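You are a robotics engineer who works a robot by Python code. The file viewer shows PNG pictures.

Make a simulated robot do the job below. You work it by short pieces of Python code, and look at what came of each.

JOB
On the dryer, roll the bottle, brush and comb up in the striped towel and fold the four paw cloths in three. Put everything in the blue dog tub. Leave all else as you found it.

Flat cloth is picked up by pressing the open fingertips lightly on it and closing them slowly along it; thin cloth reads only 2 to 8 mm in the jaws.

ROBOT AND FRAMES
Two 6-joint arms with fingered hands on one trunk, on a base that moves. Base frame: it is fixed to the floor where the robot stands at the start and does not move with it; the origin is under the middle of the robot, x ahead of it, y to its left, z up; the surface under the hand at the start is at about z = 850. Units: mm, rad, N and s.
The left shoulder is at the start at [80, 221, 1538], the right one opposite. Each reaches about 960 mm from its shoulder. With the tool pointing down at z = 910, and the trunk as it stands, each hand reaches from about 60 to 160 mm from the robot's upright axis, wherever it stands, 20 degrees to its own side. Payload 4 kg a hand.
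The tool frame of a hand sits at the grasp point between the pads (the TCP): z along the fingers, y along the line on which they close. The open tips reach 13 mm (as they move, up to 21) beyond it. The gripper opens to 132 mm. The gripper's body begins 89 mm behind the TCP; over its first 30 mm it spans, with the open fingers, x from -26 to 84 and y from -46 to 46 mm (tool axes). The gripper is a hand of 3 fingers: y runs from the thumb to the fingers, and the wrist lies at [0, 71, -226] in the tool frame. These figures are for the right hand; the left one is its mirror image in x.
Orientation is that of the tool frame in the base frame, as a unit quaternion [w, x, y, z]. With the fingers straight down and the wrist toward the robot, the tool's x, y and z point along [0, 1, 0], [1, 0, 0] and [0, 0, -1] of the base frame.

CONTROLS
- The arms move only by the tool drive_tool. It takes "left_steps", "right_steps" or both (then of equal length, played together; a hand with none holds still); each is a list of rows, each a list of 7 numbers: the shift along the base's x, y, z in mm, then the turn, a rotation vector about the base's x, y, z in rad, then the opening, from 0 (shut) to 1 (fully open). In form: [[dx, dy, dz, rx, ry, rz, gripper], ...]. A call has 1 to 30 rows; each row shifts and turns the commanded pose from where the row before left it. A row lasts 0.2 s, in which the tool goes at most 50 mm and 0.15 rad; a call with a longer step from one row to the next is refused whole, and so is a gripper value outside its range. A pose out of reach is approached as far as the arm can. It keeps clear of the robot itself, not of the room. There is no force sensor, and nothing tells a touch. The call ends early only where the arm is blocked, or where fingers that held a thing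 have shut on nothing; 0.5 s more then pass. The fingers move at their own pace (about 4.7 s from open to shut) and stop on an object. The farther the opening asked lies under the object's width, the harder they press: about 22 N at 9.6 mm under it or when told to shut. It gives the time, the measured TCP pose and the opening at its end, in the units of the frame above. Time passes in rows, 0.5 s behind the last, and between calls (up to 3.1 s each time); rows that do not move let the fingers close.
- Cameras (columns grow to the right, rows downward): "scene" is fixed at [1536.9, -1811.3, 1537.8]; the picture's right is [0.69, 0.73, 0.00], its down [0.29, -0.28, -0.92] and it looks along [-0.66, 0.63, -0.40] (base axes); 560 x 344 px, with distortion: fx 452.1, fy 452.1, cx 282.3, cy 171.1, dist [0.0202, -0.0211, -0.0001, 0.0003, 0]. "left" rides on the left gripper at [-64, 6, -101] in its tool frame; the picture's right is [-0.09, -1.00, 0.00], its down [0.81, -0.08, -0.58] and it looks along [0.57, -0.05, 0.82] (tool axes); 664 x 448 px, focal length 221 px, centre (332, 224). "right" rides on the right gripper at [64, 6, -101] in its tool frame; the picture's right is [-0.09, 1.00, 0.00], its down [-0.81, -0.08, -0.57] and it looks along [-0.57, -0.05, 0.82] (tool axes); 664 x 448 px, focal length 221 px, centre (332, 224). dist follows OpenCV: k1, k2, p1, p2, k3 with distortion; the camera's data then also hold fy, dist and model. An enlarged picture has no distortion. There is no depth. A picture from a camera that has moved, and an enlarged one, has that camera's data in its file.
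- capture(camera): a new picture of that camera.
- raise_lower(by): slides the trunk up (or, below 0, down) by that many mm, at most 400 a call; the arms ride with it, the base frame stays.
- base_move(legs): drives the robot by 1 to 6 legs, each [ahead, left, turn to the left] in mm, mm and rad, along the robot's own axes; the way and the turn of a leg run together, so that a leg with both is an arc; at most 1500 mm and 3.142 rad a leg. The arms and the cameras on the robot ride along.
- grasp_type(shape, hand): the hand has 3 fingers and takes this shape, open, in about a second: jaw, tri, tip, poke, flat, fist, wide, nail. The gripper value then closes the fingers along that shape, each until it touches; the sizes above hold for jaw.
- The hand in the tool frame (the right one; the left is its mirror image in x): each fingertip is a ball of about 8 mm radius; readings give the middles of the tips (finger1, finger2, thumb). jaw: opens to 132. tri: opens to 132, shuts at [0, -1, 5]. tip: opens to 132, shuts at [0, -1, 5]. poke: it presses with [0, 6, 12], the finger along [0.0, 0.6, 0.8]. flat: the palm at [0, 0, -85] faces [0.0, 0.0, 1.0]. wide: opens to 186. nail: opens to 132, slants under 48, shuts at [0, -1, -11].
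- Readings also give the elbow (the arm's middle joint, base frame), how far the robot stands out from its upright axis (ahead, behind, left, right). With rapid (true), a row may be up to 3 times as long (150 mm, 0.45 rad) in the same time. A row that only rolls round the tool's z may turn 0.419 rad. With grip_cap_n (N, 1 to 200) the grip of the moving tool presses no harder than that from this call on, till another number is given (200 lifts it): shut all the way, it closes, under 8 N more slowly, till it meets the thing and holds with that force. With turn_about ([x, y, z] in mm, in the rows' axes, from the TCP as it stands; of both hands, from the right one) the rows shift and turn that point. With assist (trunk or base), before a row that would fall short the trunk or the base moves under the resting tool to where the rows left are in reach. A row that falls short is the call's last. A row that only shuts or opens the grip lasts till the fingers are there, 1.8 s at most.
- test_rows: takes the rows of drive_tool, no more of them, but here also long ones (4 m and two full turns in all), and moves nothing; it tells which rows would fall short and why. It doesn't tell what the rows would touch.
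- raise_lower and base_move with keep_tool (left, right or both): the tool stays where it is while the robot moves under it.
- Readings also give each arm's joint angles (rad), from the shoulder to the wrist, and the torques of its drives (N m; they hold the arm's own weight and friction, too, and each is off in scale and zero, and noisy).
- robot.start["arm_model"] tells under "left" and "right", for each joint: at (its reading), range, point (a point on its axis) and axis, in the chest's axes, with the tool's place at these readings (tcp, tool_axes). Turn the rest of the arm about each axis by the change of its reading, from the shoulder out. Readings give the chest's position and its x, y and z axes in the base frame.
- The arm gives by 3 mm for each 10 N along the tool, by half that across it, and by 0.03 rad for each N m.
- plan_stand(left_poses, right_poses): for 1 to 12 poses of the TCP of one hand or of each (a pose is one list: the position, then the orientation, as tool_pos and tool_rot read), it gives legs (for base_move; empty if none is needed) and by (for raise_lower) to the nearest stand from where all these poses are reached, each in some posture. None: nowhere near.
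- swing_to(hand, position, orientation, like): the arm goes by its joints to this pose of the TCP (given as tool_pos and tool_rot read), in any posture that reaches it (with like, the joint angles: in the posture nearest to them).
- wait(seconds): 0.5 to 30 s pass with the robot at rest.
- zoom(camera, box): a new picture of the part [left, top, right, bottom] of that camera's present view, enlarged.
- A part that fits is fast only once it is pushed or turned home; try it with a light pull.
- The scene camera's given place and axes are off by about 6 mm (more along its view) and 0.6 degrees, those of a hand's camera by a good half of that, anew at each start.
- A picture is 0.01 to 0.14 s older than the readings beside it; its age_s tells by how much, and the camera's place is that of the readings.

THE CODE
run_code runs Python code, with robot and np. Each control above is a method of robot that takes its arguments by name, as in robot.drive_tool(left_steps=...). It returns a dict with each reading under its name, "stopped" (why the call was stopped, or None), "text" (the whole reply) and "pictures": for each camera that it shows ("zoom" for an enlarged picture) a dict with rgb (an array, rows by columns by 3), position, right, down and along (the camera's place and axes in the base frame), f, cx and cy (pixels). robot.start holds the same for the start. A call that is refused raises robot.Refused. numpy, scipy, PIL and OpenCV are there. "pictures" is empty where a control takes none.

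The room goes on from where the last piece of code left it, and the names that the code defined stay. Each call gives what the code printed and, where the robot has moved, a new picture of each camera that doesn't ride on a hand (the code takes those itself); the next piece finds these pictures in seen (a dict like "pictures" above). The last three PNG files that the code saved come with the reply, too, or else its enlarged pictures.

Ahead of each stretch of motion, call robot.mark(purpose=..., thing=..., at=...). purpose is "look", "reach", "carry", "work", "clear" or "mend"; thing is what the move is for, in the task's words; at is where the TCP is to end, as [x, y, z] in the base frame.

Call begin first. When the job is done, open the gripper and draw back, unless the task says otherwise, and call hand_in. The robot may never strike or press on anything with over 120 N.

Request:
begin()

```text
The code runs in /workdir/runs/start0.
time_s: 0.0
left_tool_pos: [483.1, 220.7, 961.2]
left_tool_rot: [0.175, 0.685, 0.685, 0.175]
left_finger_gap: 132.0
left_shape: jaw
left_fingertips: [[-11.7, 74.0, 5.5], [11.7, 74.4, 5.0], [-0.1, -74.7, 3.9]]
left_joint angles: [0.0, -0.07, 0.0, 1.848, 0.0, -1.974, 0.0]
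left_joint torques: [-0.39, 10.46, 0.52, 7.29, -0.05, 0.19, -0.09]
left_elbow: [91.0, 221.0, 1161.0]
right_tool_pos: [632.4, -252.6, 959.9]
right_tool_rot: [-0.001, 0.707, 0.707, -0.001]
right_finger_gap: 132.0
right_shape: jaw
right_fingertips: [[12.3, 73.7, 5.5], [-11.6, 74.3, 5.8], [0.0, -75.3, 3.2]]
right_joint angles: [0.051, 0.813, 0.0, 0.511, -0.037, -2.019, -0.054]
right_joint torques: [1.52, 19.24, 0.73, 4.85, 0.35, -0.19, 0.34]
right_elbow: [378.0, -236.0, 1308.0]
trunk travel left (down, up): [-790.0, 50.0]
robot x, y, heading: [2.6, 6.8, -0.001]
stands out: [760.0, 290.0, 290.0, 300.0]
chest position: [4.2, -0.1, 1537.8]
chest axes: [[1.0, 0.0, -0.0027], [0.0, 1.0, 0.0001], [0.0027, -0.0001, 1.0]]
at 0 s; pictures: scene
```

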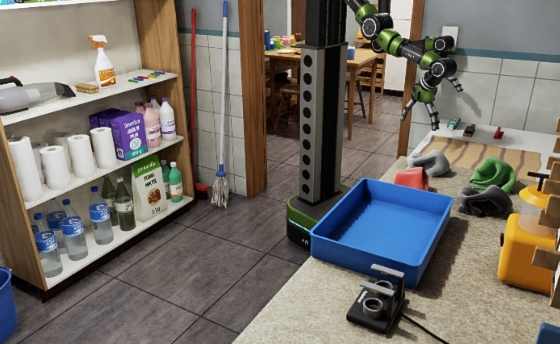

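```python
from PIL import Image
import cv2, json
def save(p,name,s=1):
    im=Image.fromarray(np.asarray(p['rgb']).astype(np.uint8))
    if s!=1: im=im.resize((int(im.width*s),int(im.height*s)),Image.LANCZOS)
    im.save(name)
r=robot.zoom(camera='scene',box=[380,100,560,230]); save(r['pictures']['zoom'],'z.png')
print({k:v for k,v in r['pictures']['zoom'].items() if k!='rgb'}, r['pictures']['zoom']['rgb'].shape)
L=robot.capture(camera='left')['pictures']['left']; save(L,'l.png',1.5)
R=robot.capture(camera='right')['pictures']['right']; save(R,'r.png',1.5)
print({k:v for k,v in L.items() if k!='rgb'})
print({k:v for k,v in R.items() if k!='rgb'})
print(robot.start.keys()); print(robot.start['arm_model'])
```

```text
{'position': array([ 1536.9, -1811.3,  1537.8]), 'right': array([0.6878, 0.7259, 0.    ]), 'down': array([ 0.2912, -0.276 , -0.916 ]), 'along': array([-0.6649,  0.63  , -0.4012]), 'f': 1197.1, 'cx': -190.0, 'cy': 187.8, 'age_s': 0.075} (344, 560, 3)
{'position': array([ 439. ,  156.3, 1052.5]), 'right': array([-0.8747, -0.0928, -0.4757]), 'down': array([-0.3414,  0.8146,  0.4687]), 'along': array([ 0.344 ,  0.5725, -0.7442]), 'f': 220.7, 'cx': 332.0, 'cy': 224.0, 'age_s': 0.047}
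{'position': array([ 638.9, -187.2, 1061.7]), 'right': array([ 0.9957, -0.0928, -0.0018]), 'down': array([-0.0749, -0.8144,  0.5754]), 'along': array([-0.0549, -0.5729, -0.8179]), 'f': 220.7, 'cx': 332.0, 'cy': 224.0, 'age_s': 0.054}
dict_keys(['stopped', 'text', 'time_s', 'left_tool_pos', 'left_tool_rot', 'left_finger_gap', 'left_shape', 'left_fingertips', 'left_joint angles', 'left_joint torques', 'left_elbow', 'right_tool_pos', 'right_tool_rot', 'right_finger_gap', 'right_shape', 'right_fingertips', 'right_joint angles', 'right_joint torques', 'right_elbow', 'trunk travel left (down, up)', 'robot x, y, heading', 'stands out', 'chest position', 'chest axes', 'pictures', 'arm_model'])
{'left': {'at': [-0.00017, -0.07034, 0.0, 1.8483, 0.0, -1.97449, 0.00017], 'range': [[-1.8675, 1.8675], [-1.15192, 2.16421], [0.0, 0.0], [0.03491, 2.56563], [-2.86234, 2.86234], [-2.00713, 2.00713], [-3.00197, 3.00197]], 'point': [[75.5, 221.0, 103.9], [75.8, 221.0, 0.3], [68.2, 221.0, -111.9], [88.3, 220.9, -376.4], [203.2, 220.9, -390.7], [430.7, 220.9, -342.3], [417.2, 220.9, -410.9]], 'axis': [[-0.0027, 0.0001, 1.0], [-0.0001, -1.0, 0.0001], [0.0, 0.0, 0.0], [-0.0001, -1.0, 0.0001], [-0.9781, 0.0001, -0.2083], [-0.0001, -1.0, 0.0001], [0.1926, 0.0001, 0.9813]], 'slides': [False, False, False, False, False, False, False], 'tcp': [477.8, 220.9, -573.9], 'tool_axes': [[0.0, 1.0, -0.0001], [0.8755, 0.0, 0.4832], [0.4832, -0.0001, -0.8755]]}, 'right': {'at': [0.05096, 0.81297, 0.0, 0.51121, -0.0363, -2.01987, -0.05498], 'range': [[-1.8675, 1.8675], [-1.15192, 2.16421], [0.0, 0.0], [0.03491, 2.56563], [-2.86234, 2.86234], [-2.00713, 2.00713], [-3.00197, 3.00197]], 'point': [[75.5, -220.7, 104.0], [75.8, -220.7, 0.4], [157.6, -224.9, -76.7], [374.5, -235.9, -229.0], [471.4, -240.9, -292.2], [696.8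, -252.4, -348.4], [652.0, -252.4, -402.2]], 'axis': [[0.0027, -0.0001, -1.0], [-0.051, -0.9987, 0.0], [0.0, 0.0, 0.0], [-0.051, -0.9987, 0.0], [0.9692, -0.0494, -0.2414], [-0.0422, -0.9985, 0.0352], [-0.6394, -0.0001, -0.7689]], 'slides': [False, False, False, False, False, False, False], 'tcp': [627.1, -252.4, -574.3], 'tool_axes': [[0.0, 1.0, -0.0001], [1.0, 0.0, 0.0044], [0.0044, -0.0001, -1.0]]}}
at 0 s; pictures: z.png, l.png, r.png
```

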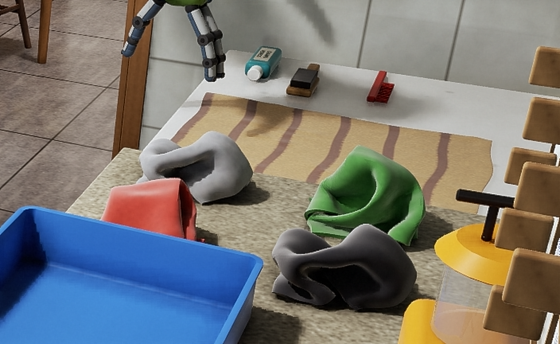

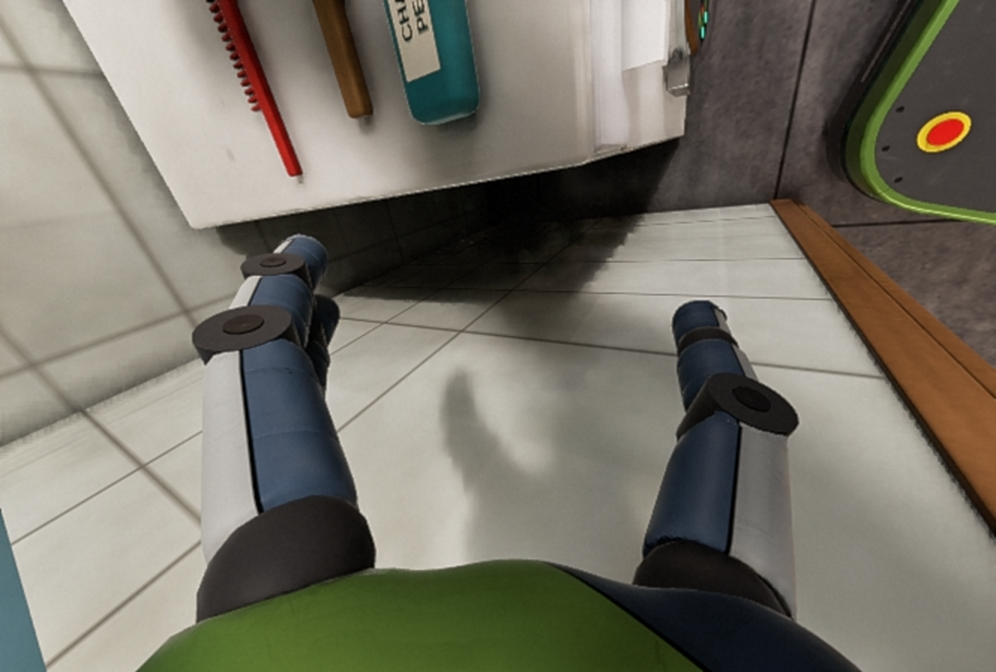

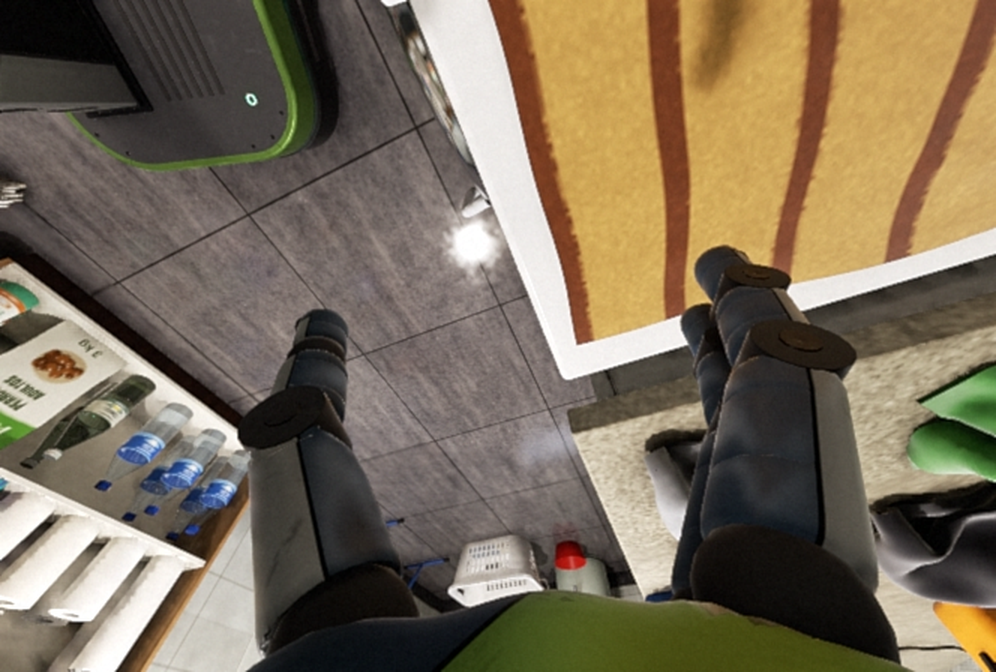

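```python
from scipy.spatial.transform import Rotation as Rot
from PIL import ImageDraw
def ray(p,u,v):
    x=(u-p['cx'])/p['f']; y=(v-p['cy'])/p.get('fy',p['f'])
    if 'dist' in p and p['dist'] is not None:
        q=cv2.undistortPoints(np.array([[[x,y]]],float),np.eye(3),np.array(p['dist'],float))[0,0]; x,y=q
    d=np.array(p['along'])+x*np.array(p['right'])+y*np.array(p['down'])
    return np.array(p['position'],float),d/np.linalg.norm(d)
def hit(p,u,v,z=850):
    o,d=ray(p,u,v); return o+d*(z-o[2])/d[2]
def proj(p,P):
    P=np.asarray(P,float)-np.array(p['position'])
    zc=P@np.array(p['along']); x=P@np.array(p['right'])/zc; y=P@np.array(p['down'])/zc
    if 'dist' in p and p['dist'] is not None:
        k1,k2,p1,p2,k3=p['dist']; r2=x*x+y*y; g=1+k1*r2+k2*r2**2+k3*r2**3
        x,y=x*g+2*p1*x*y+p2*(r2+2*x*x), y*g+p1*(r2+2*y*y)+2*p2*x*y
    u=p['cx']+p['f']*x; v=p['cy']+p.get('fy',p['f'])*y
    u=np.where(zc>1,u,-1e4); v=np.where(zc>1,v,-1e4)
    return np.stack([u,v],-1)
def tri(obs):
    A=np.zeros((3,3));b=np.zeros(3)
    rs=[ray(*o) for o in obs]
    for o,d in rs:
        M=np.eye(3)-np.outer(d,d);A+=M;b+=M@o
    X=np.linalg.solve(A,b)
    return X,[float(np.linalg.norm(np.cross(X-o,d))) for o,d in rs]
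def ortho(p,xr,yr,z=850,s=1.0,grid=50,name=None):
    # picture up = +x, picture left = +y
    W=int((yr[1]-yr[0])*s);H=int((xr[1]-xr[0])*s)
    Y=yr[1]-np.arange(W)/s; X=xr[1]-np.arange(H)/s
    XX,YY=np.meshgrid(X,Y,indexing='ij')
    uv=proj(p,np.stack([XX,YY,np.full_like(XX,z)],-1)).astype(np.float32)
    im=cv2.remap(np.asarray(p['rgb']).astype(np.uint8),uv[...,0],uv[...,1],cv2.INTER_CUBIC)
    im=Image.fromarray(im); d=ImageDraw.Draw(im,'RGBA')
    for x in range(int(np.ceil(xr[0]/grid))*grid,int(xr[1])+1,grid):
        d.line([(0,(xr[1]-x)*s),(W,(xr[1]-x)*s)],fill=(0,255,255,70)); d.text((2,(xr[1]-x)*s-11),str(x),fill=(255,0,255,255))
    for y in range(int(np.ceil(yr[0]/grid))*grid,int(yr[1])+1,grid):
        d.line([((yr[1]-y)*s,0),((yr[1]-y)*s,H)],fill=(0,255,255,70)); d.text(((yr[1]-y)*s+2,2),str(y),fill=(255,0,255,255))
    if name: im.save(name)
    return im
S0=robot.start['pictures']['scene']; print({k:v for k,v in S0.items() if k!='rgb'})
Z=r['pictures']['zoom']
ortho(Z,(400,1400),(-800,500),s=0.8,grid=100,name='a.png')
ortho(L,(300,1100),(-200,600),s=1,name='b.png')
ortho(R,(400,1300),(-800,100),s=1,name='c.png')
```

```text
{'position': array([ 1536.9, -1811.3,  1537.8]), 'right': array([0.6878, 0.7259, 0.    ]), 'down': array([ 0.2912, -0.276 , -0.916 ]), 'along': array([-0.6649,  0.63  , -0.4012]), 'f': 452.1, 'cx': 282.3, 'cy': 171.1, 'fy': 452.1, 'dist': array([ 0.0202, -0.0211, -0.0001,  0.0003,  0.    ]), 'model': 'radial', 'age_s': 0.075}
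at 0 s; pictures: a.png, b.png, c.png
```

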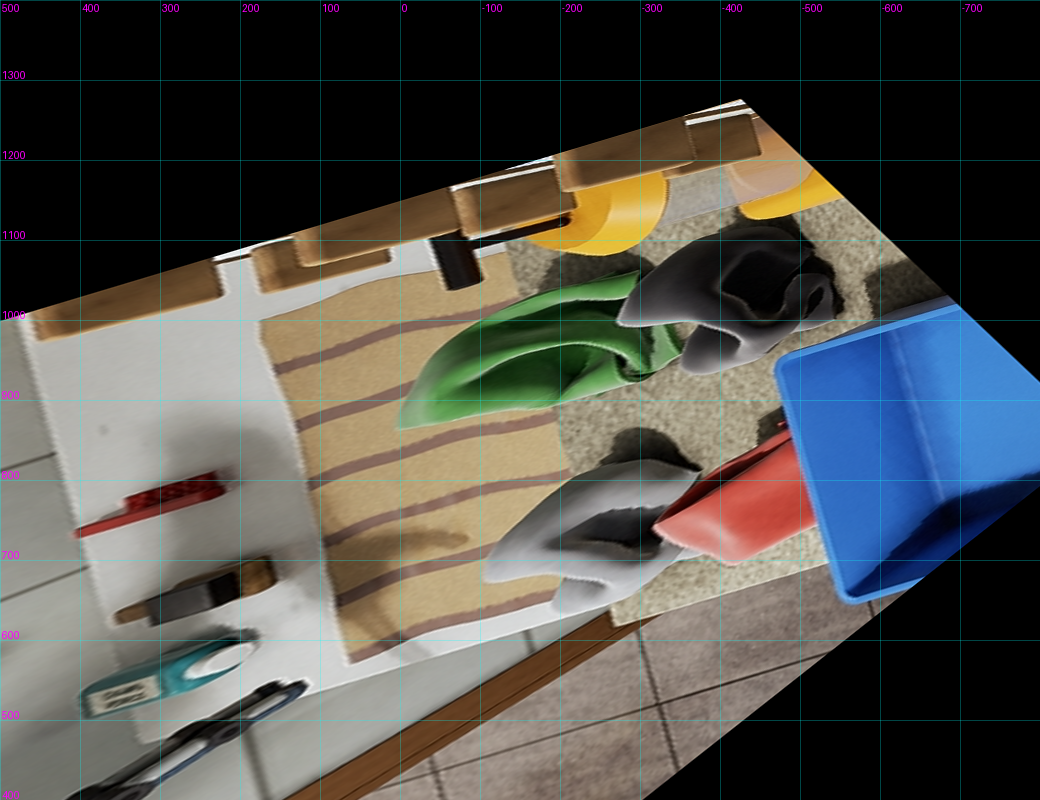

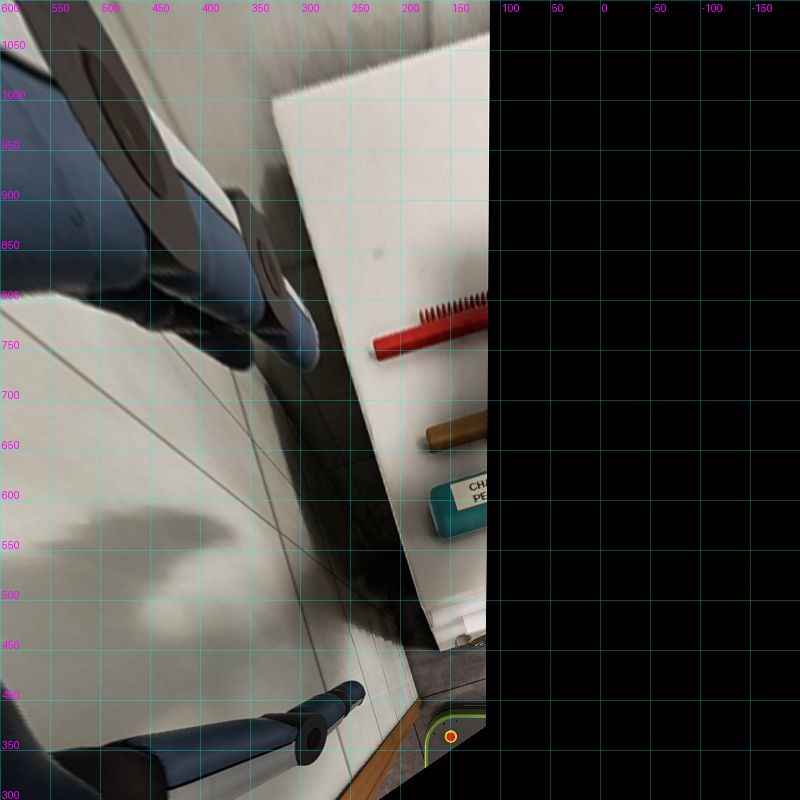

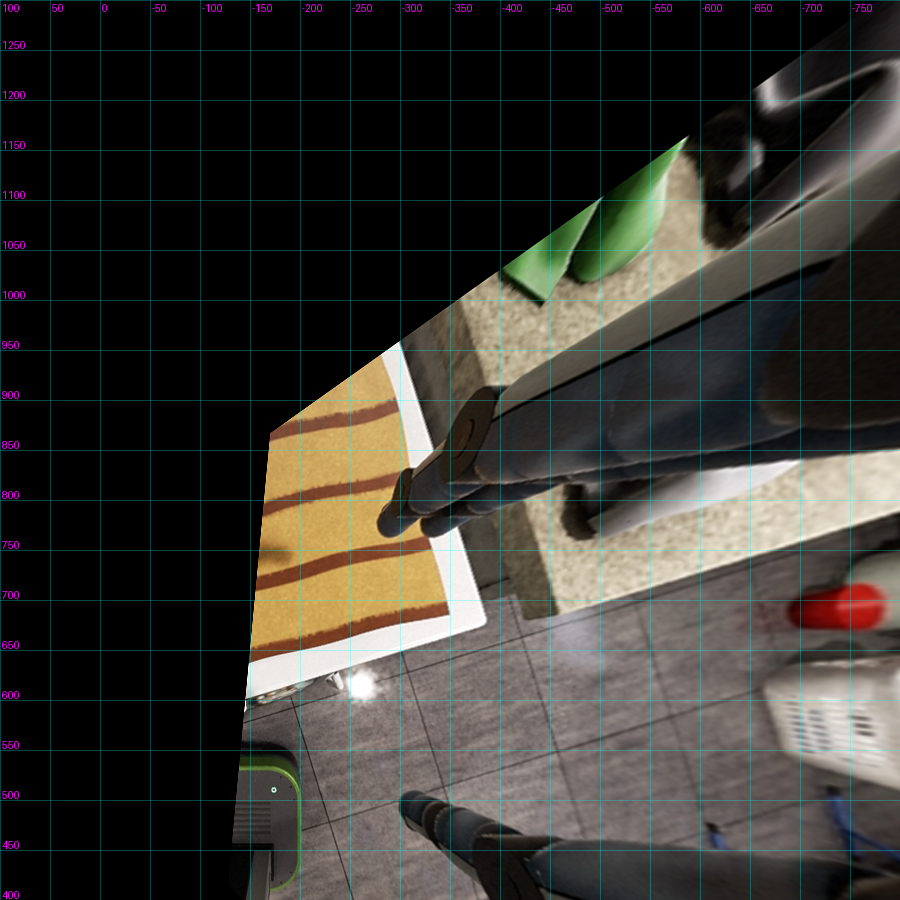

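```python
Z1=robot.zoom(camera='scene',box=[385,140,480,200])['pictures']['zoom']; save(Z1,'a.png',2)
Z2=robot.zoom(camera='scene',box=[450,150,545,225])['pictures']['zoom']; save(Z2,'b.png',2)
Z3=robot.zoom(camera='scene',box=[270,130,560,344])['pictures']['zoom']; save(Z3,'c.png',2)
```

```text
at 0 s; pictures: a.png, b.png, c.png
```

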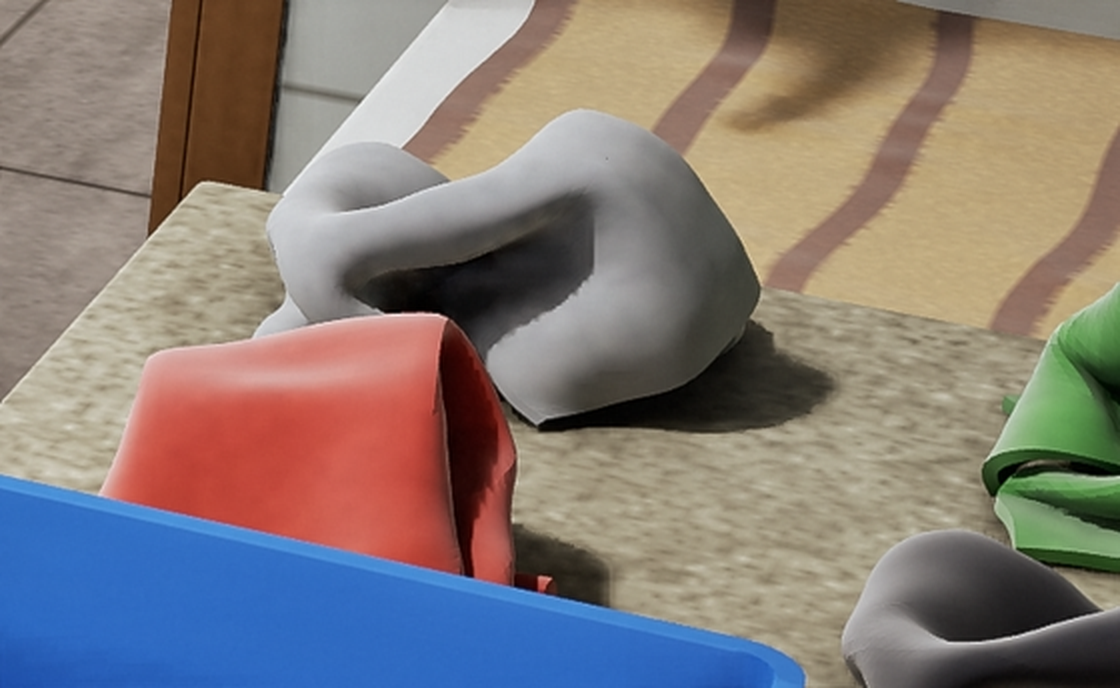

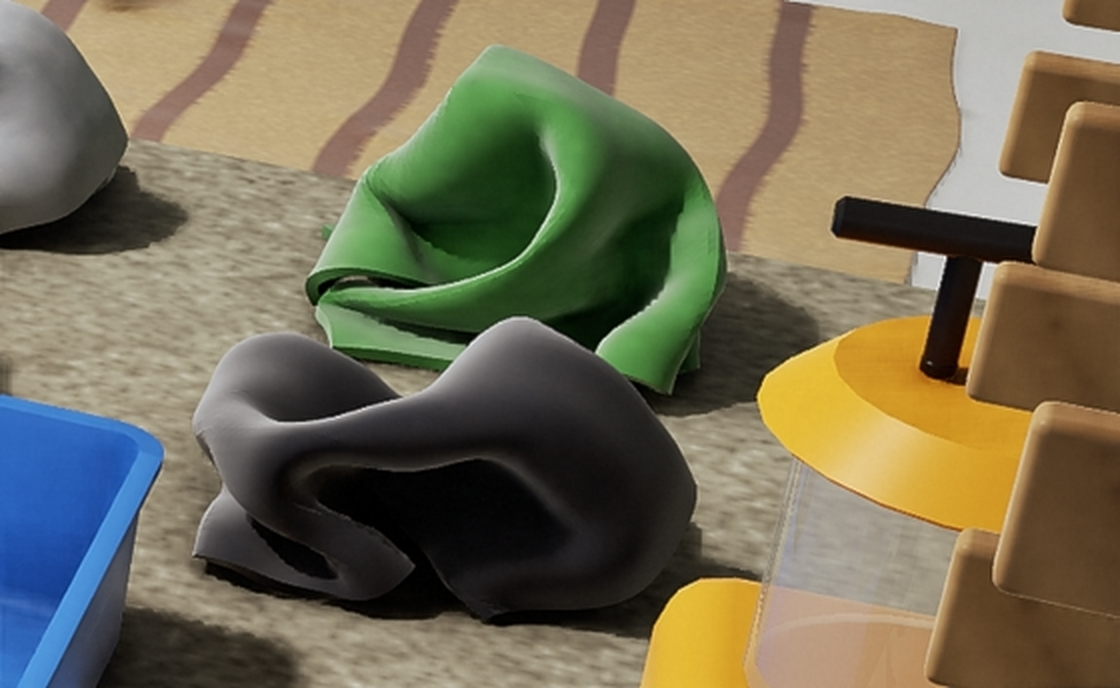

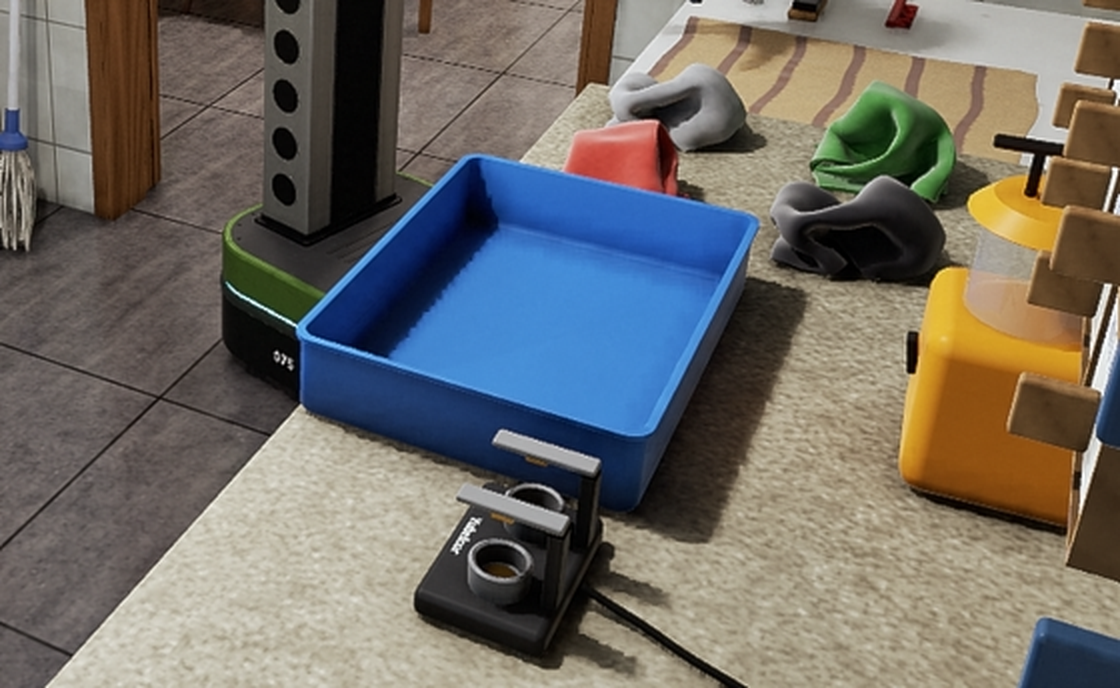

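```python
Z4=robot.zoom(camera='scene',box=[425,105,520,165])['pictures']['zoom']; save(Z4,'a.png',2)
Z5=robot.zoom(camera='scene',box=[380,40,500,140])['pictures']['zoom']; save(Z5,'b.png',2)
save(S0,'c.png',2)
```

```text
at 0 s; pictures: a.png, b.png, c.png
```

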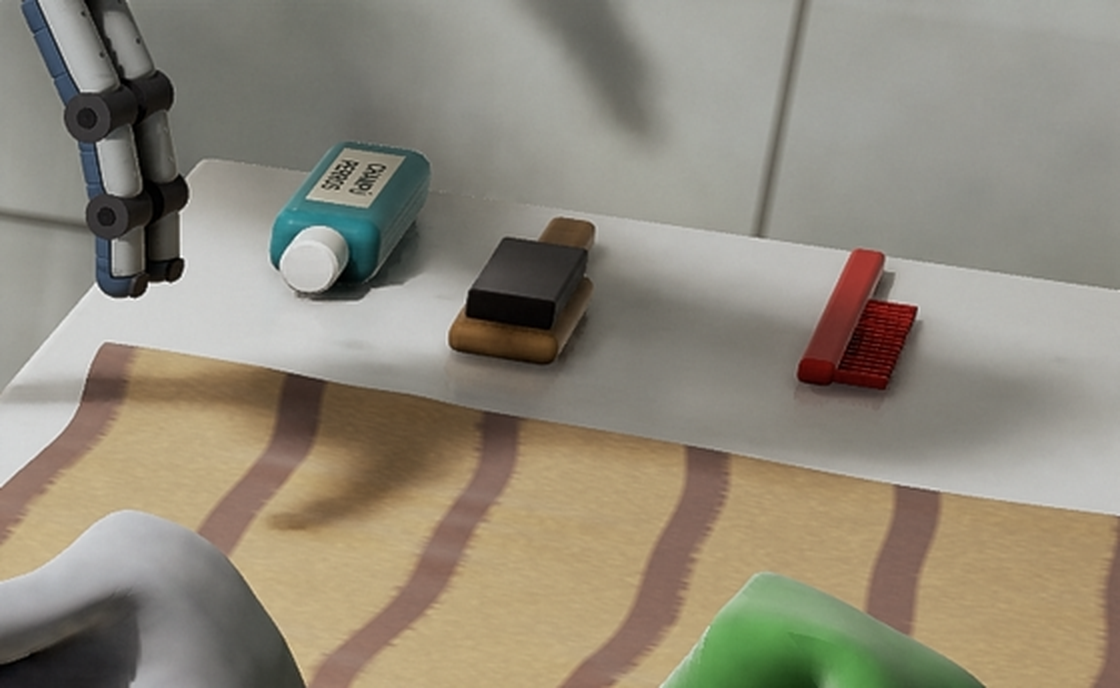

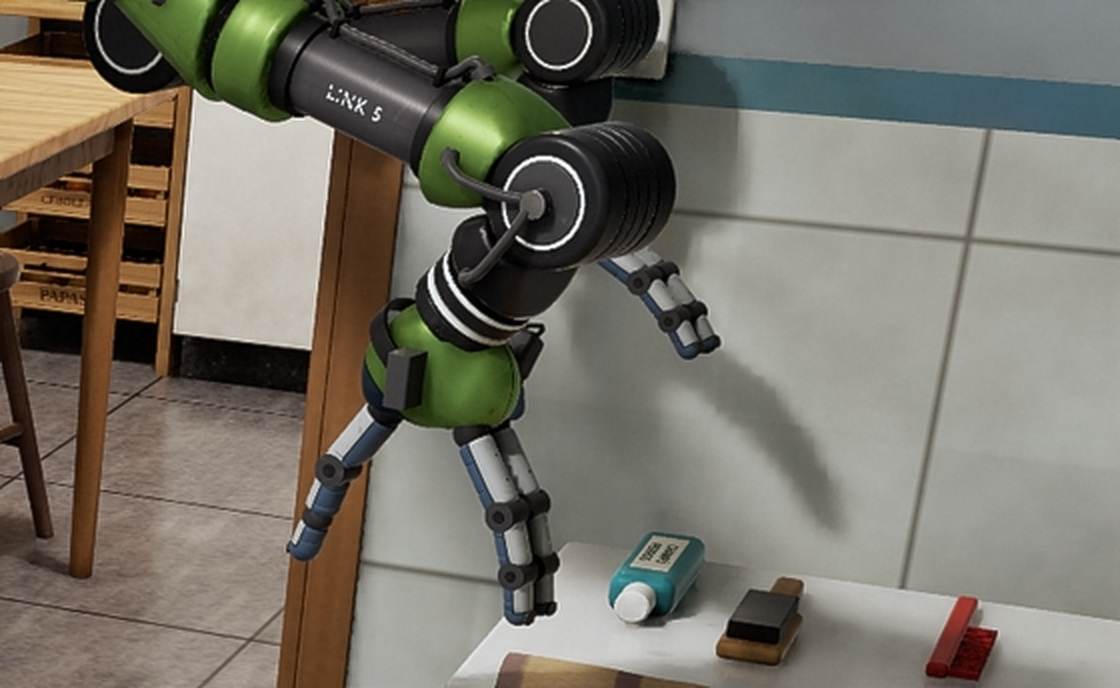

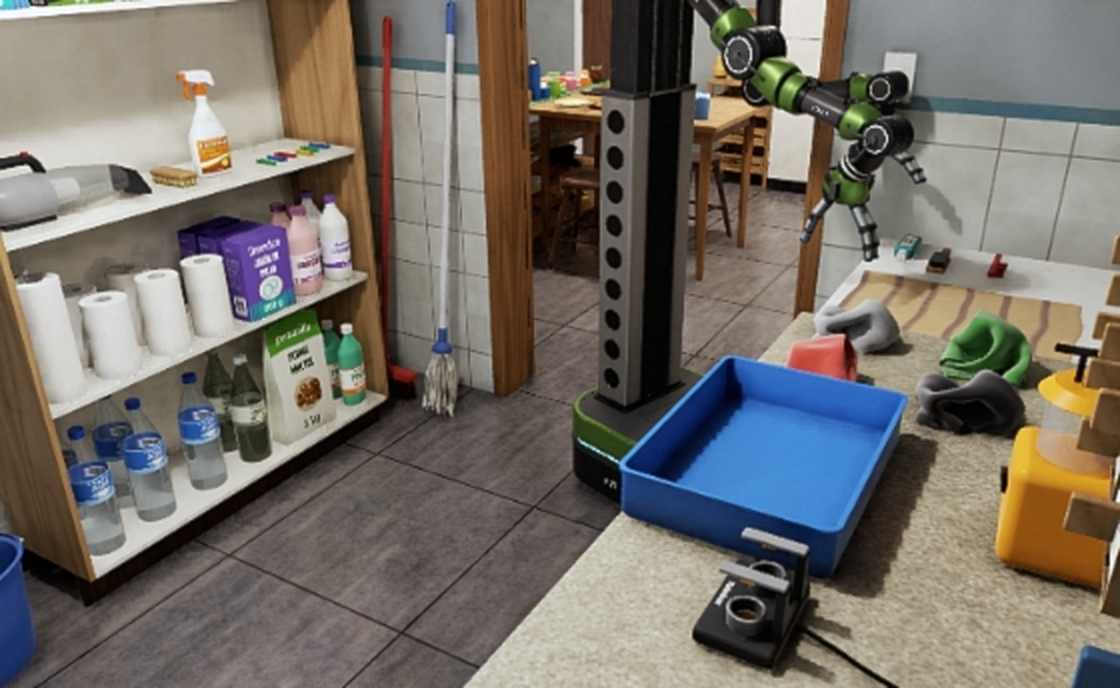

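```python
def RQ(q): return Rot.from_quat([q[1],q[2],q[3],q[0]])
def QR(R): q=R.as_quat(); return [q[3],q[0],q[1],q[2]]
st=robot.start
def tips(s,h): return np.array(s[h+'_tool_pos'])+RQ(s[h+'_tool_rot']).apply(np.array(s[h+'_fingertips']))
print(tips(st,'right'),proj(Z5,tips(st,'right'))*2)
print(tips(st,'left'),proj(Z5,tips(st,'left'))*2)
print(proj(R,tips(st,'right'))*1.5,proj(L,tips(st,'left'))*1.5)
print(Z5['rgb'].shape)
# dryer front-left corner, comb end
print(tri([(Z4,868/2,253/2),(L,293/1.5,173/1.5)]))
print(tri([(Z4,575/2,222/2),(L,360/1.5,112/1.5)]))
print(tri([(Z1,203/2,182/2),(R,570/1.5,433/1.5)]))
```

```text
[[ 706.08414644 -240.3         954.19153586]
 [ 706.68329539 -264.2         953.88983975]
 [ 557.09124897 -252.6         956.91302511]] [[474.96029925 653.27910447]
 [453.69255666 663.590844  ]
 [240.85095979 594.33568418]]
[[550.6703211  209.         991.86760028]
 [550.78148445 232.4        992.49818946]
 [419.42410723 220.6        921.94849455]] [[620.46026754 400.487705  ]
 [637.41798547 393.7319043 ]
 [446.42883647 458.52980279]]
[[705.92137935 267.72548838]
 [690.68085334 324.66510362]
 [302.99856614 333.65272447]] [[283.35443505 267.25230582]
 [298.610996   324.77803698]
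 [688.61329559 330.46446124]]
(344, 560, 3)
(array([775.0444567 , 239.32410967, 870.25167071]), [32.048927562831764, 32.048927562831885])
(array([674.11411496, 185.13764023, 876.18951255]), [32.85420198830951, 32.854201988309505])
(array([ 679.43048005, -385.38893784,  902.21956702]), [7.729453083061151, 7.729453083061019])
at 0 s; pictures: none, as the robot has not moved
```

```python
ZR=robot.zoom(camera='right',box=[180,130,540,300])['pictures']['zoom']; save(ZR,'a.png',2)
ZL=robot.zoom(camera='left',box=[140,110,520,280])['pictures']['zoom']; save(ZL,'b.png',2)
ZL2=robot.zoom(camera='left',box=[100,0,400,170])['pictures']['zoom']; save(ZL2,'c.png',2)
print(ZR['rgb'].shape,ZR['f'],ZL['f'],ZL2['f'])
print(proj(ZR,tips(st,'right'))*2,proj(ZL,tips(st,'left'))*2)
```

```text
(448, 664, 3) 407.0 385.6 488.4
[[1072.04604378  313.32368989]
 [1034.57198193  453.32926852]
 [  81.32207472  475.42841781]] [[ 170.97082106  389.24829557]
 [ 206.51185657  523.25779222]
 [1115.04462636  536.50464433]]
at 0 s; pictures: a.png, b.png, c.png
```

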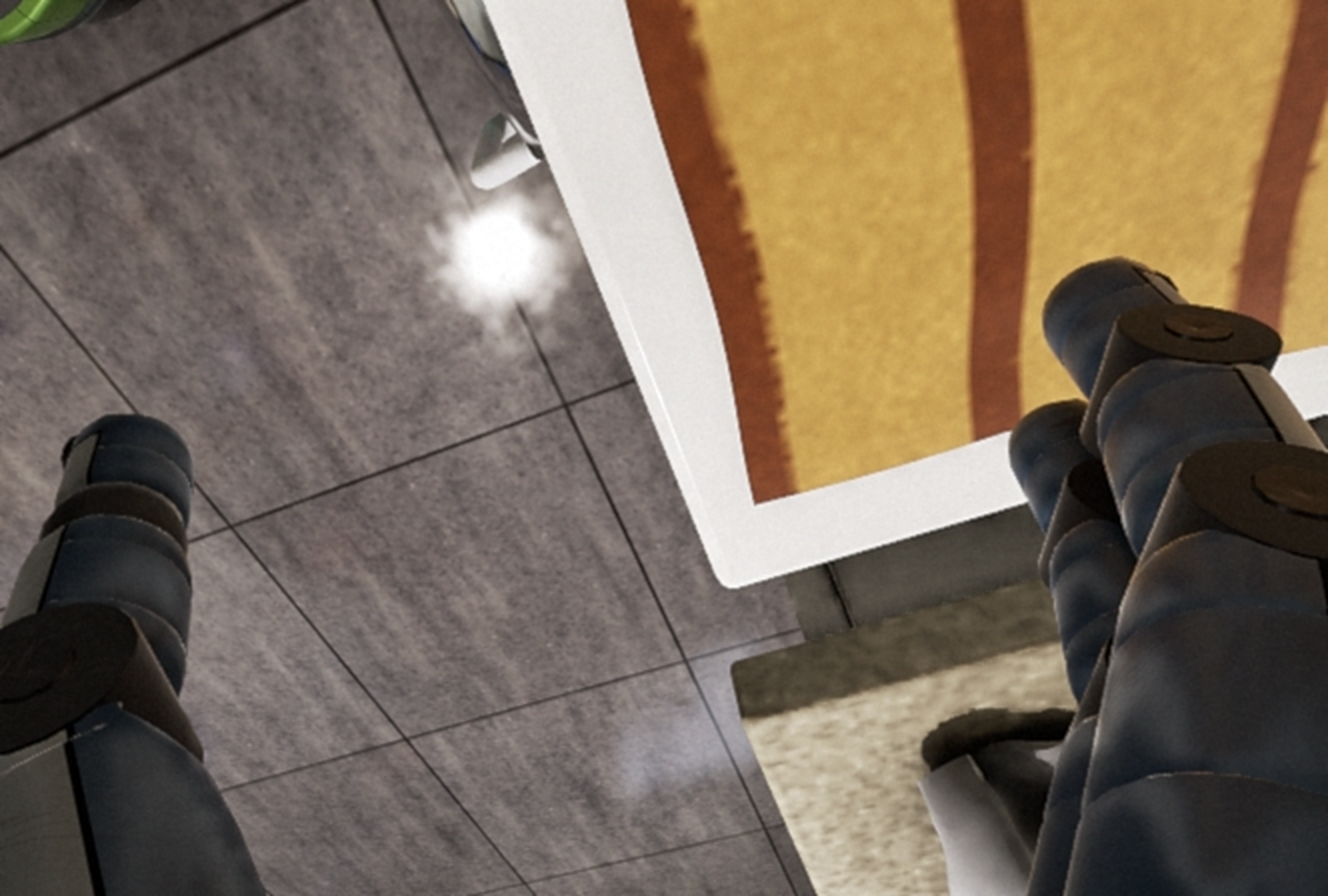

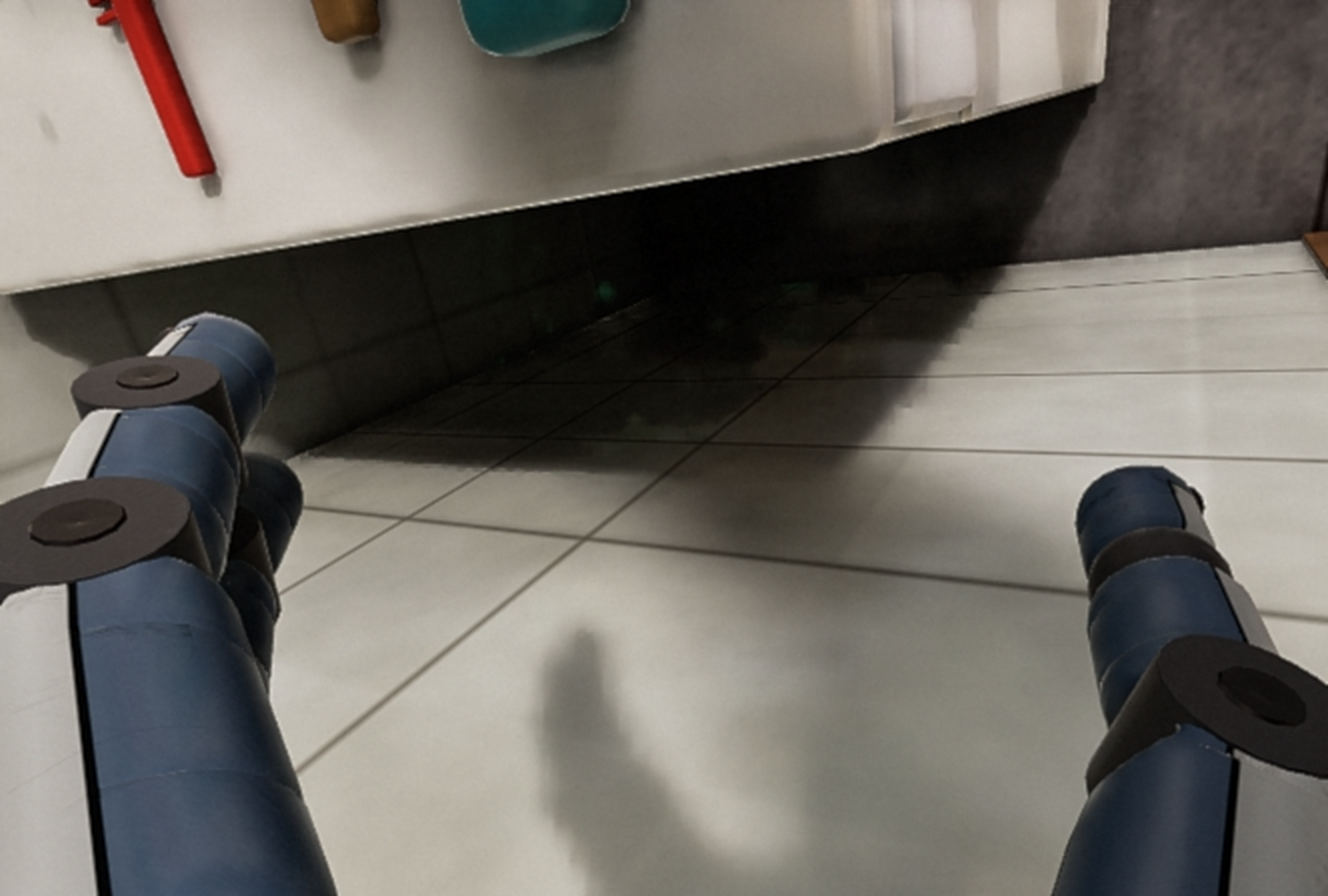

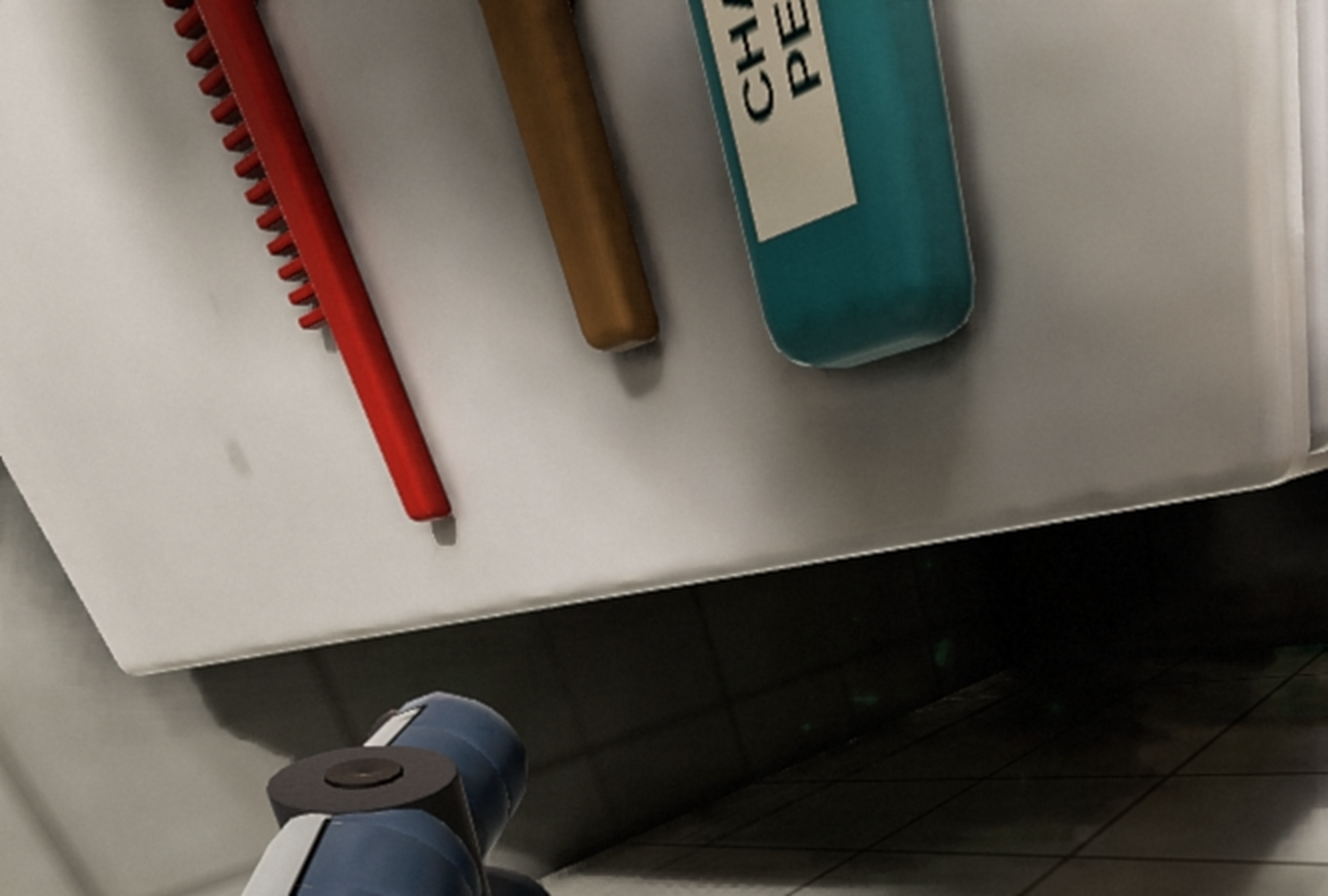

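```python
np.set_printoptions(precision=1,suppress=True,linewidth=160)
fl=[hit(ZR,u/2,v/2,0) for u,v in [(232,523),(567,405),(408,738),(686,660),(530,885),(767,828)]]
print(np.array(fl))
for a,b in [(0,1),(2,3),(4,5),(4,0),(5,1)]:
    d=fl[b]-fl[a]; print(np.degrees(np.arctan2(d[1],d[0])),np.linalg.norm(d))
print('wall',hit(ZL,1303/2,238/2,0),hit(ZL,1020/2,264/2,0))
print('dryer L',hit(ZL2,125/2,675/2),hit(ZL2,1290/2,482/2),hit(ZL,1103/2,82/2,0))
print('dryer R',hit(ZR,728/2,590/2),hit(ZR,485/2,0/2),hit(ZR,1025/2,506/2))
print('towel',hit(ZR,755/2,504/2))
print('counter',hit(ZR,742/2,717/2,900),hit(ZR,815/2,895/2,900),hit(ZR,1058/2,640/2,900))
# base outline
print('base',[hit(R,u/1.5,v/1.5,290) for u,v in [(270,0),(310,100),(290,150),(160,168)]])
```

```text
[[   17.6  -965.3     0. ]
 [  589.8  -792.9     0. ]
 [  195.8 -1543.3     0. ]
 [  764.4 -1362.9     0. ]
 [  380.2 -2128.3     0. ]
 [  945.3 -1934.5     0. ]]
16.763528345642037 597.6497548877156
17.60377881452995 596.548215666156
18.929770340118477 597.4037746193767
107.31727091300414 1218.250735929417
107.29548470203963 1195.6640794624423
wall [252.1 289.5   0. ] [508.2 369.1   0. ]
dryer L [998.6 331.  850. ] [491.  178.5 850. ] [488.5 178.1   0. ]
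dryer R [ 678.8 -387.3  850. ] [ 620.  -202.3  850. ] [ 773.8 -359.1  850. ]
towel [ 686.5 -350.2  850. ]
counter [ 674.9 -393.   900. ] [ 705.9 -499.5  900. ] [ 762.1 -367.6  900. ]
base [array([272.7, -12.2, 290. ]), array([ 282.3, -149.2,  290. ]), array([ 206.8, -225.8,  290. ]), array([ -80.9, -232.4,  290. ])]
at 0 s; pictures: none, as the robot has not moved
```

```python
from scipy.optimize import least_squares
TH=np.radians(17.2)
RZ=Rot.from_euler('z',TH); RZm=RZ.as_matrix()
def B(p): return RZ.apply(np.asarray(p,float))      # room -> base
def U(p): return RZ.inv().apply(np.asarray(p,float)) # base -> room
AM=robot.start['arm_model']
IDX=[0,1,3,4,5,6]
def rodr(a,t):
    K=np.array([[0,-a[2],a[1]],[a[2],0,-a[0]],[-a[1],a[0],0]]); return np.eye(3)+np.sin(t)*K+(1-np.cos(t))*K@K
MD={}
for h in AM:
    m=AM[h]; ax=np.array(m['axis'],float); n=np.linalg.norm(ax,axis=1); n[n==0]=1
    T=np.array(m['tool_axes'],float).T; u_,_,vt=np.linalg.svd(T)
    MD[h]=dict(at=np.array(m['at']),ax=ax/n[:,None],pt=np.array(m['point'],float),tcp=np.array(m['tcp'],float),T=u_@vt,rng=np.array(m['range']))
def fk(h,q,full=False):
    m=MD[h]; Rm=np.eye(3); t=np.zeros(3); P=[];A=[]
    for i in IDX:
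        P.append(Rm@m['pt'][i]+t); A.append(Rm@m['ax'][i])
        Ri=rodr(m['ax'][i],q[i]-m['at'][i]); t=Rm@(m['pt'][i]-Ri@m['pt'][i])+t; Rm=Rm@Ri
    p=Rm@m['tcp']+t; Rt=Rm@m['T']
    return (p,Rt,np.array(P),np.array(A)) if full else (p,Rt)
def ik(h,p,Rt,q0,it=60):
    q=np.array(q0,float).copy(); m=MD[h]
    for k in range(it):
        pc,Rc,P,A=fk(h,q,True)
        e=np.r_[(p-pc)/300,Rot.from_matrix(Rt@Rc.T).as_rotvec()]
        if np.linalg.norm(e)<2e-4: break
        J=np.r_[np.cross(A,pc-P).T/300,A.T]
        dq=J.T@np.linalg.solve(J@J.T+1e-3*np.eye(6),e)
        s=np.abs(dq).max()
        if s>0.4: dq*=0.4/s
        q[IDX]+=dq; q=np.clip(q,m['rng'][:,0],m['rng'][:,1])
    pc,Rc=fk(h,q)
    return q,np.linalg.norm(p-pc),np.linalg.norm(Rot.from_matrix(Rt@Rc.T).as_rotvec())
R0=np.array([[0,1,0],[1,0,0],[0,0,-1]],float)
def ori(yaw=0,pitch=0,roll=0,pre=0):
    # room/chest frame. yaw about z (deg); pre: tilt about the tool's own x before yaw (+ = fingers lean toward tool y);
    # pitch: + = fingers lean forward (+u); roll: + = fingers lean to the left (+v)
    return (Rot.from_euler('x',roll,degrees=True)*Rot.from_euler('y',-pitch,degrees=True)*Rot.from_euler('z',yaw,degrees=True)*Rot.from_euler('y',-pre,degrees=True)).as_matrix()@R0
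def seeds(h):
    return [np.array([0,0.4,0,1.3,a,b,c]) for a,b,c in [(0,-1.5,0),(0,-0.6,2.2),(0,-0.6,-2.2),(1,-1.2,1.5),(-1,-1.2,-1.5),(1,-1.2,-1.5),(-1,-1.2,1.5)]]
def ikall(h,p,Rt):
    out=[]
    for s in seeds(h):
        q,e,a=ik(h,p,Rt,s,40)
        if e<1 and a<0.01 and not any(np.abs(q-o).max()<0.1 for o in out): out.append(q)
    return out
np.set_printoptions(precision=2)
for yaw in [0,45,90,135,160,180,-160,-135,-90,-45]:
  for cz in [1538,1388,1238]:
    line=''
    for x in range(350,951,50):
        o=ikall('right',np.array([x,-150,860-cz]),ori(yaw)); line+=' %4s'%(x if o else '.')
    o=ikall('right',np.array([550,-150,860-cz]),ori(yaw))
    print(yaw,cz,line,o[:1])
```

```text
0 1538     .    .    .    .  550    .    .    .    .    .    .    .    . [array([-0.13,  0.63,  0.  ,  0.53,  0.09, -1.85,  0.12])]
0 1388     .    .    .    .    .    .    .    .    .    .    .    .    . []
0 1238     .    .    .    .    .    .    .    .    .    .    .    .    . []
45 1538     .    .    .  500  550    .    .    .    .    .    .    .    . [array([-0.23,  0.55,  0.  ,  0.66, -0.36, -1.82, -0.54])]
45 1388     .    .    .    .    .    .    .    .    .    .    .    .    . []
45 1238     .    .    .    .    .    .    .    .    .    .    .    .    . []
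90 1538   350  400  450  500  550  600    .    .    .    .    .    .    . [array([-0.29,  0.37,  0.  ,  0.96, -0.66, -1.57, -1.2 ])]
90 1388     .    .    .  500  550  600  650  700    .    .    .    .    . [array([-0.29,  0.32,  0.  ,  1.48, -0.72, -1.93, -1.5 ])]
90 1238     .    .    .    .    .    .    .  700  750    .    .    .    . []
135 1538   350  400  450  500  550  600  650    .    .    .    .    .    . [array([-0.28,  0.19,  0.  ,  1.22, -0.67, -1.13, -1.87])]
135 1388   350  400  450  500  550  600  650  700  750    .    .    .    . [array([-0.28,  0.17,  0.  ,  1.68, -0.6 , -1.49, -2.14])]
135 1238     .  400  450  500  550  600  650  700  750  800    .    .    . [array([-0.28,  0.32,  0.  ,  1.95, -0.62, -1.83, -2.38])]
160 1538   350  400  450  500  550  600  650    .    .    .    .    .    . [array([-0.23,  0.13,  0.  ,  1.3 , -0.47, -0.88, -2.36])]
160 1388   350  400  450  500  550  600  650  700  750    .    .    .    . [array([-0.23,  0.11,  0.  ,  1.76, -0.37, -1.28, -2.57])]
160 1238     .  400  450  500  550  600  650  700  750  800    .    .    . [array([-0.23,  0.27,  0.  ,  2.02, -0.36, -1.68, -2.72])]
180 1538   350  400  450  500  550  600  650  700    .    .    .    .    . [array([-0.17,  0.1 ,  0.  ,  1.33, -0.16, -0.75, -2.89])]
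180 1388   350  400  450  500  550  600  650  700  750    .    .    .    . [array([-0.17,  0.09,  0.  ,  1.79, -0.12, -1.19, -2.96])]
180 1238     .  400  450  500    .    .    .    .    .    .    .    .    . []
-160 1538   350  400  450  500  550  600  650  700    .    .    .    .    . [array([-0.11,  0.1 ,  0.  ,  1.33,  0.22, -0.76,  2.8 ])]
-160 1388   350  400  450  500  550  600  650  700  750    .    .    .    . [array([-0.11,  0.09,  0.  ,  1.78,  0.16, -1.2 ,  2.9 ])]
-160 1238     .    .  450  500  550  600  650  700  750  800    .    .    . [array([-0.11,  0.25,  0.  ,  2.05,  0.15, -1.62,  2.97])]
-135 1538   350  400  450  500  550  600  650    .    .    .    .    .    . [array([-0.05,  0.14,  0.  ,  1.28,  0.56, -0.95,  2.18])]
-135 1388   350  400  450  500  550  600  650  700  750    .    .    .    . [array([-0.05,  0.13,  0.  ,  1.74,  0.46, -1.34,  2.42])]
-135 1238     .  400  450  500  550  600  650  700  750  800    .    .    . [array([-0.05,  0.28,  0.  ,  2.  ,  0.45, -1.72,  2.6 ])]
-90 1538   350  400  450  500  550  600    .    .    .    .    .    .    . [array([-0.  ,  0.3 ,  0.  ,  1.07,  0.71, -1.42,  1.44])]
-90 1388   350  400  450  500  550  600  650  700    .    .    .    .    . [array([-0.  ,  0.26,  0.  ,  1.56,  0.71, -1.77,  1.74])]
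-90 1238     .    .    .    .    .  600  650  700  750    .    .    .    . []
-45 1538   350  400  450  500  550    .    .    .    .    .    .    .    . [array([-0.04,  0.49,  0.  ,  0.77,  0.5 , -1.76,  0.79])]
-45 1388     .    .    .    .    .    .  650    .    .    .    .    .    . []
-45 1238     .    .    .    .    .    .    .    .    .    .    .    .    . []
at 0 s; pictures: none, as the robot has not moved
```

```python
np.set_printoptions(precision=1)
def corr(p,rv,dp):
    q=dict(p); Rr=Rot.from_rotvec(rv)
    for k in ('right','down','along'): q[k]=Rr.apply(p[k])
    q['position']=np.array(p['position'])+dp
    return q
HC={'right':dict(rv=np.zeros(3),dp=np.zeros(3)),'left':dict(rv=np.zeros(3),dp=np.zeros(3))}  # in camera axes
HC['right']['dp']=np.array([-5.0,-0.5,0]); HC['left']['dp']=np.array([-4.5,1.5,0])
def fixh(p,h,c=None):
    c=c or HC[h]; M=np.array([p['right'],p['down'],p['along']]).T
    return corr(p,M@c['rv'],M@c['dp'])
tr=tips(st,'right'); tl=tips(st,'left')
known=[(Z5,543,606,tr[0]),(Z5,517,611,tr[1]),(Z5,301,547,tr[2]),(Z5,688,348,tl[0]),(Z5,708,342,tl[1])]
ZL2c=fixh(ZL2,'left'); ZRc=fixh(ZR,'right')
shared=[((Z4,868,252),(ZL2c,428,517)),((Z4,574,221),(ZL2c,620,345)),((Z1,203,182),(ZRc,742,717)),((Z4,203,160),(ZL2c,1275,483))]
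def res(x):
    o=[]
    for p,u,v,P in known: o+=list((proj(corr(p,x[:3],x[3:]),P)-np.array([u,v])/2)*2200/p['f']/2)
    for (p,u,v),(q,a,b) in shared:
        o.append(tri([(corr(p,x[:3],x[3:]),u/2,v/2),(q,a/2,b/2)])[1][0]/2)
    return np.r_[o,x[3:]/7]
s=least_squares(res,np.r_[0.001,0.001,0.001,0,0,0],x_scale=[.01]*3+[10]*3); print(np.degrees(s.x[:3]),s.x[3:],s.fun)
SC=s.x
def fixs(p): return corr(p,SC[:3],SC[3:])
for (p,u,v),(q,a,b) in shared:
    X,e=tri([(fixs(p),u/2,v/2),(q,a/2,b/2)]); print(U(X),e)
def room(p):
    q=dict(p)
    for k in ('position','right','down','along'): q[k]=U(p[k])
    return q
ortho(room(fixs(Z)),(450,1200),(-1000,100),s=1,grid=50,name='a.png')
ortho(room(fixs(Z3)),(400,1250),(-1700,-500),z=890,s=0.9,grid=100,name='b.png')
ortho(room(fixs(Z4)),(480,950),(-400,100),z=855,s=2,grid=50,name='c.png')
```

```text
[-1.1  0.2  0.9] [ 3.6  3.6 -2.9] [-0.8 -0.9  0.7  1.1  0.8 -0.   0.3 -0.3 -0.6 -0.7  1.2  1.   0.5  0.4  0.5  0.5 -0.4]
[789.1  -5.  854.5] [2.432962745122362, 2.4329627451223117]
[682.4 -27.5 858.4] [1.9921587623312706, 1.9921587623311328]
[ 519.6 -600.1  878.8] [1.0453700136211497, 1.0453700136213793]
[529.   25.5 847.9] [0.833037258988869, 0.8330372589886975]
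at 0 s; pictures: a.png, b.png, c.png
```

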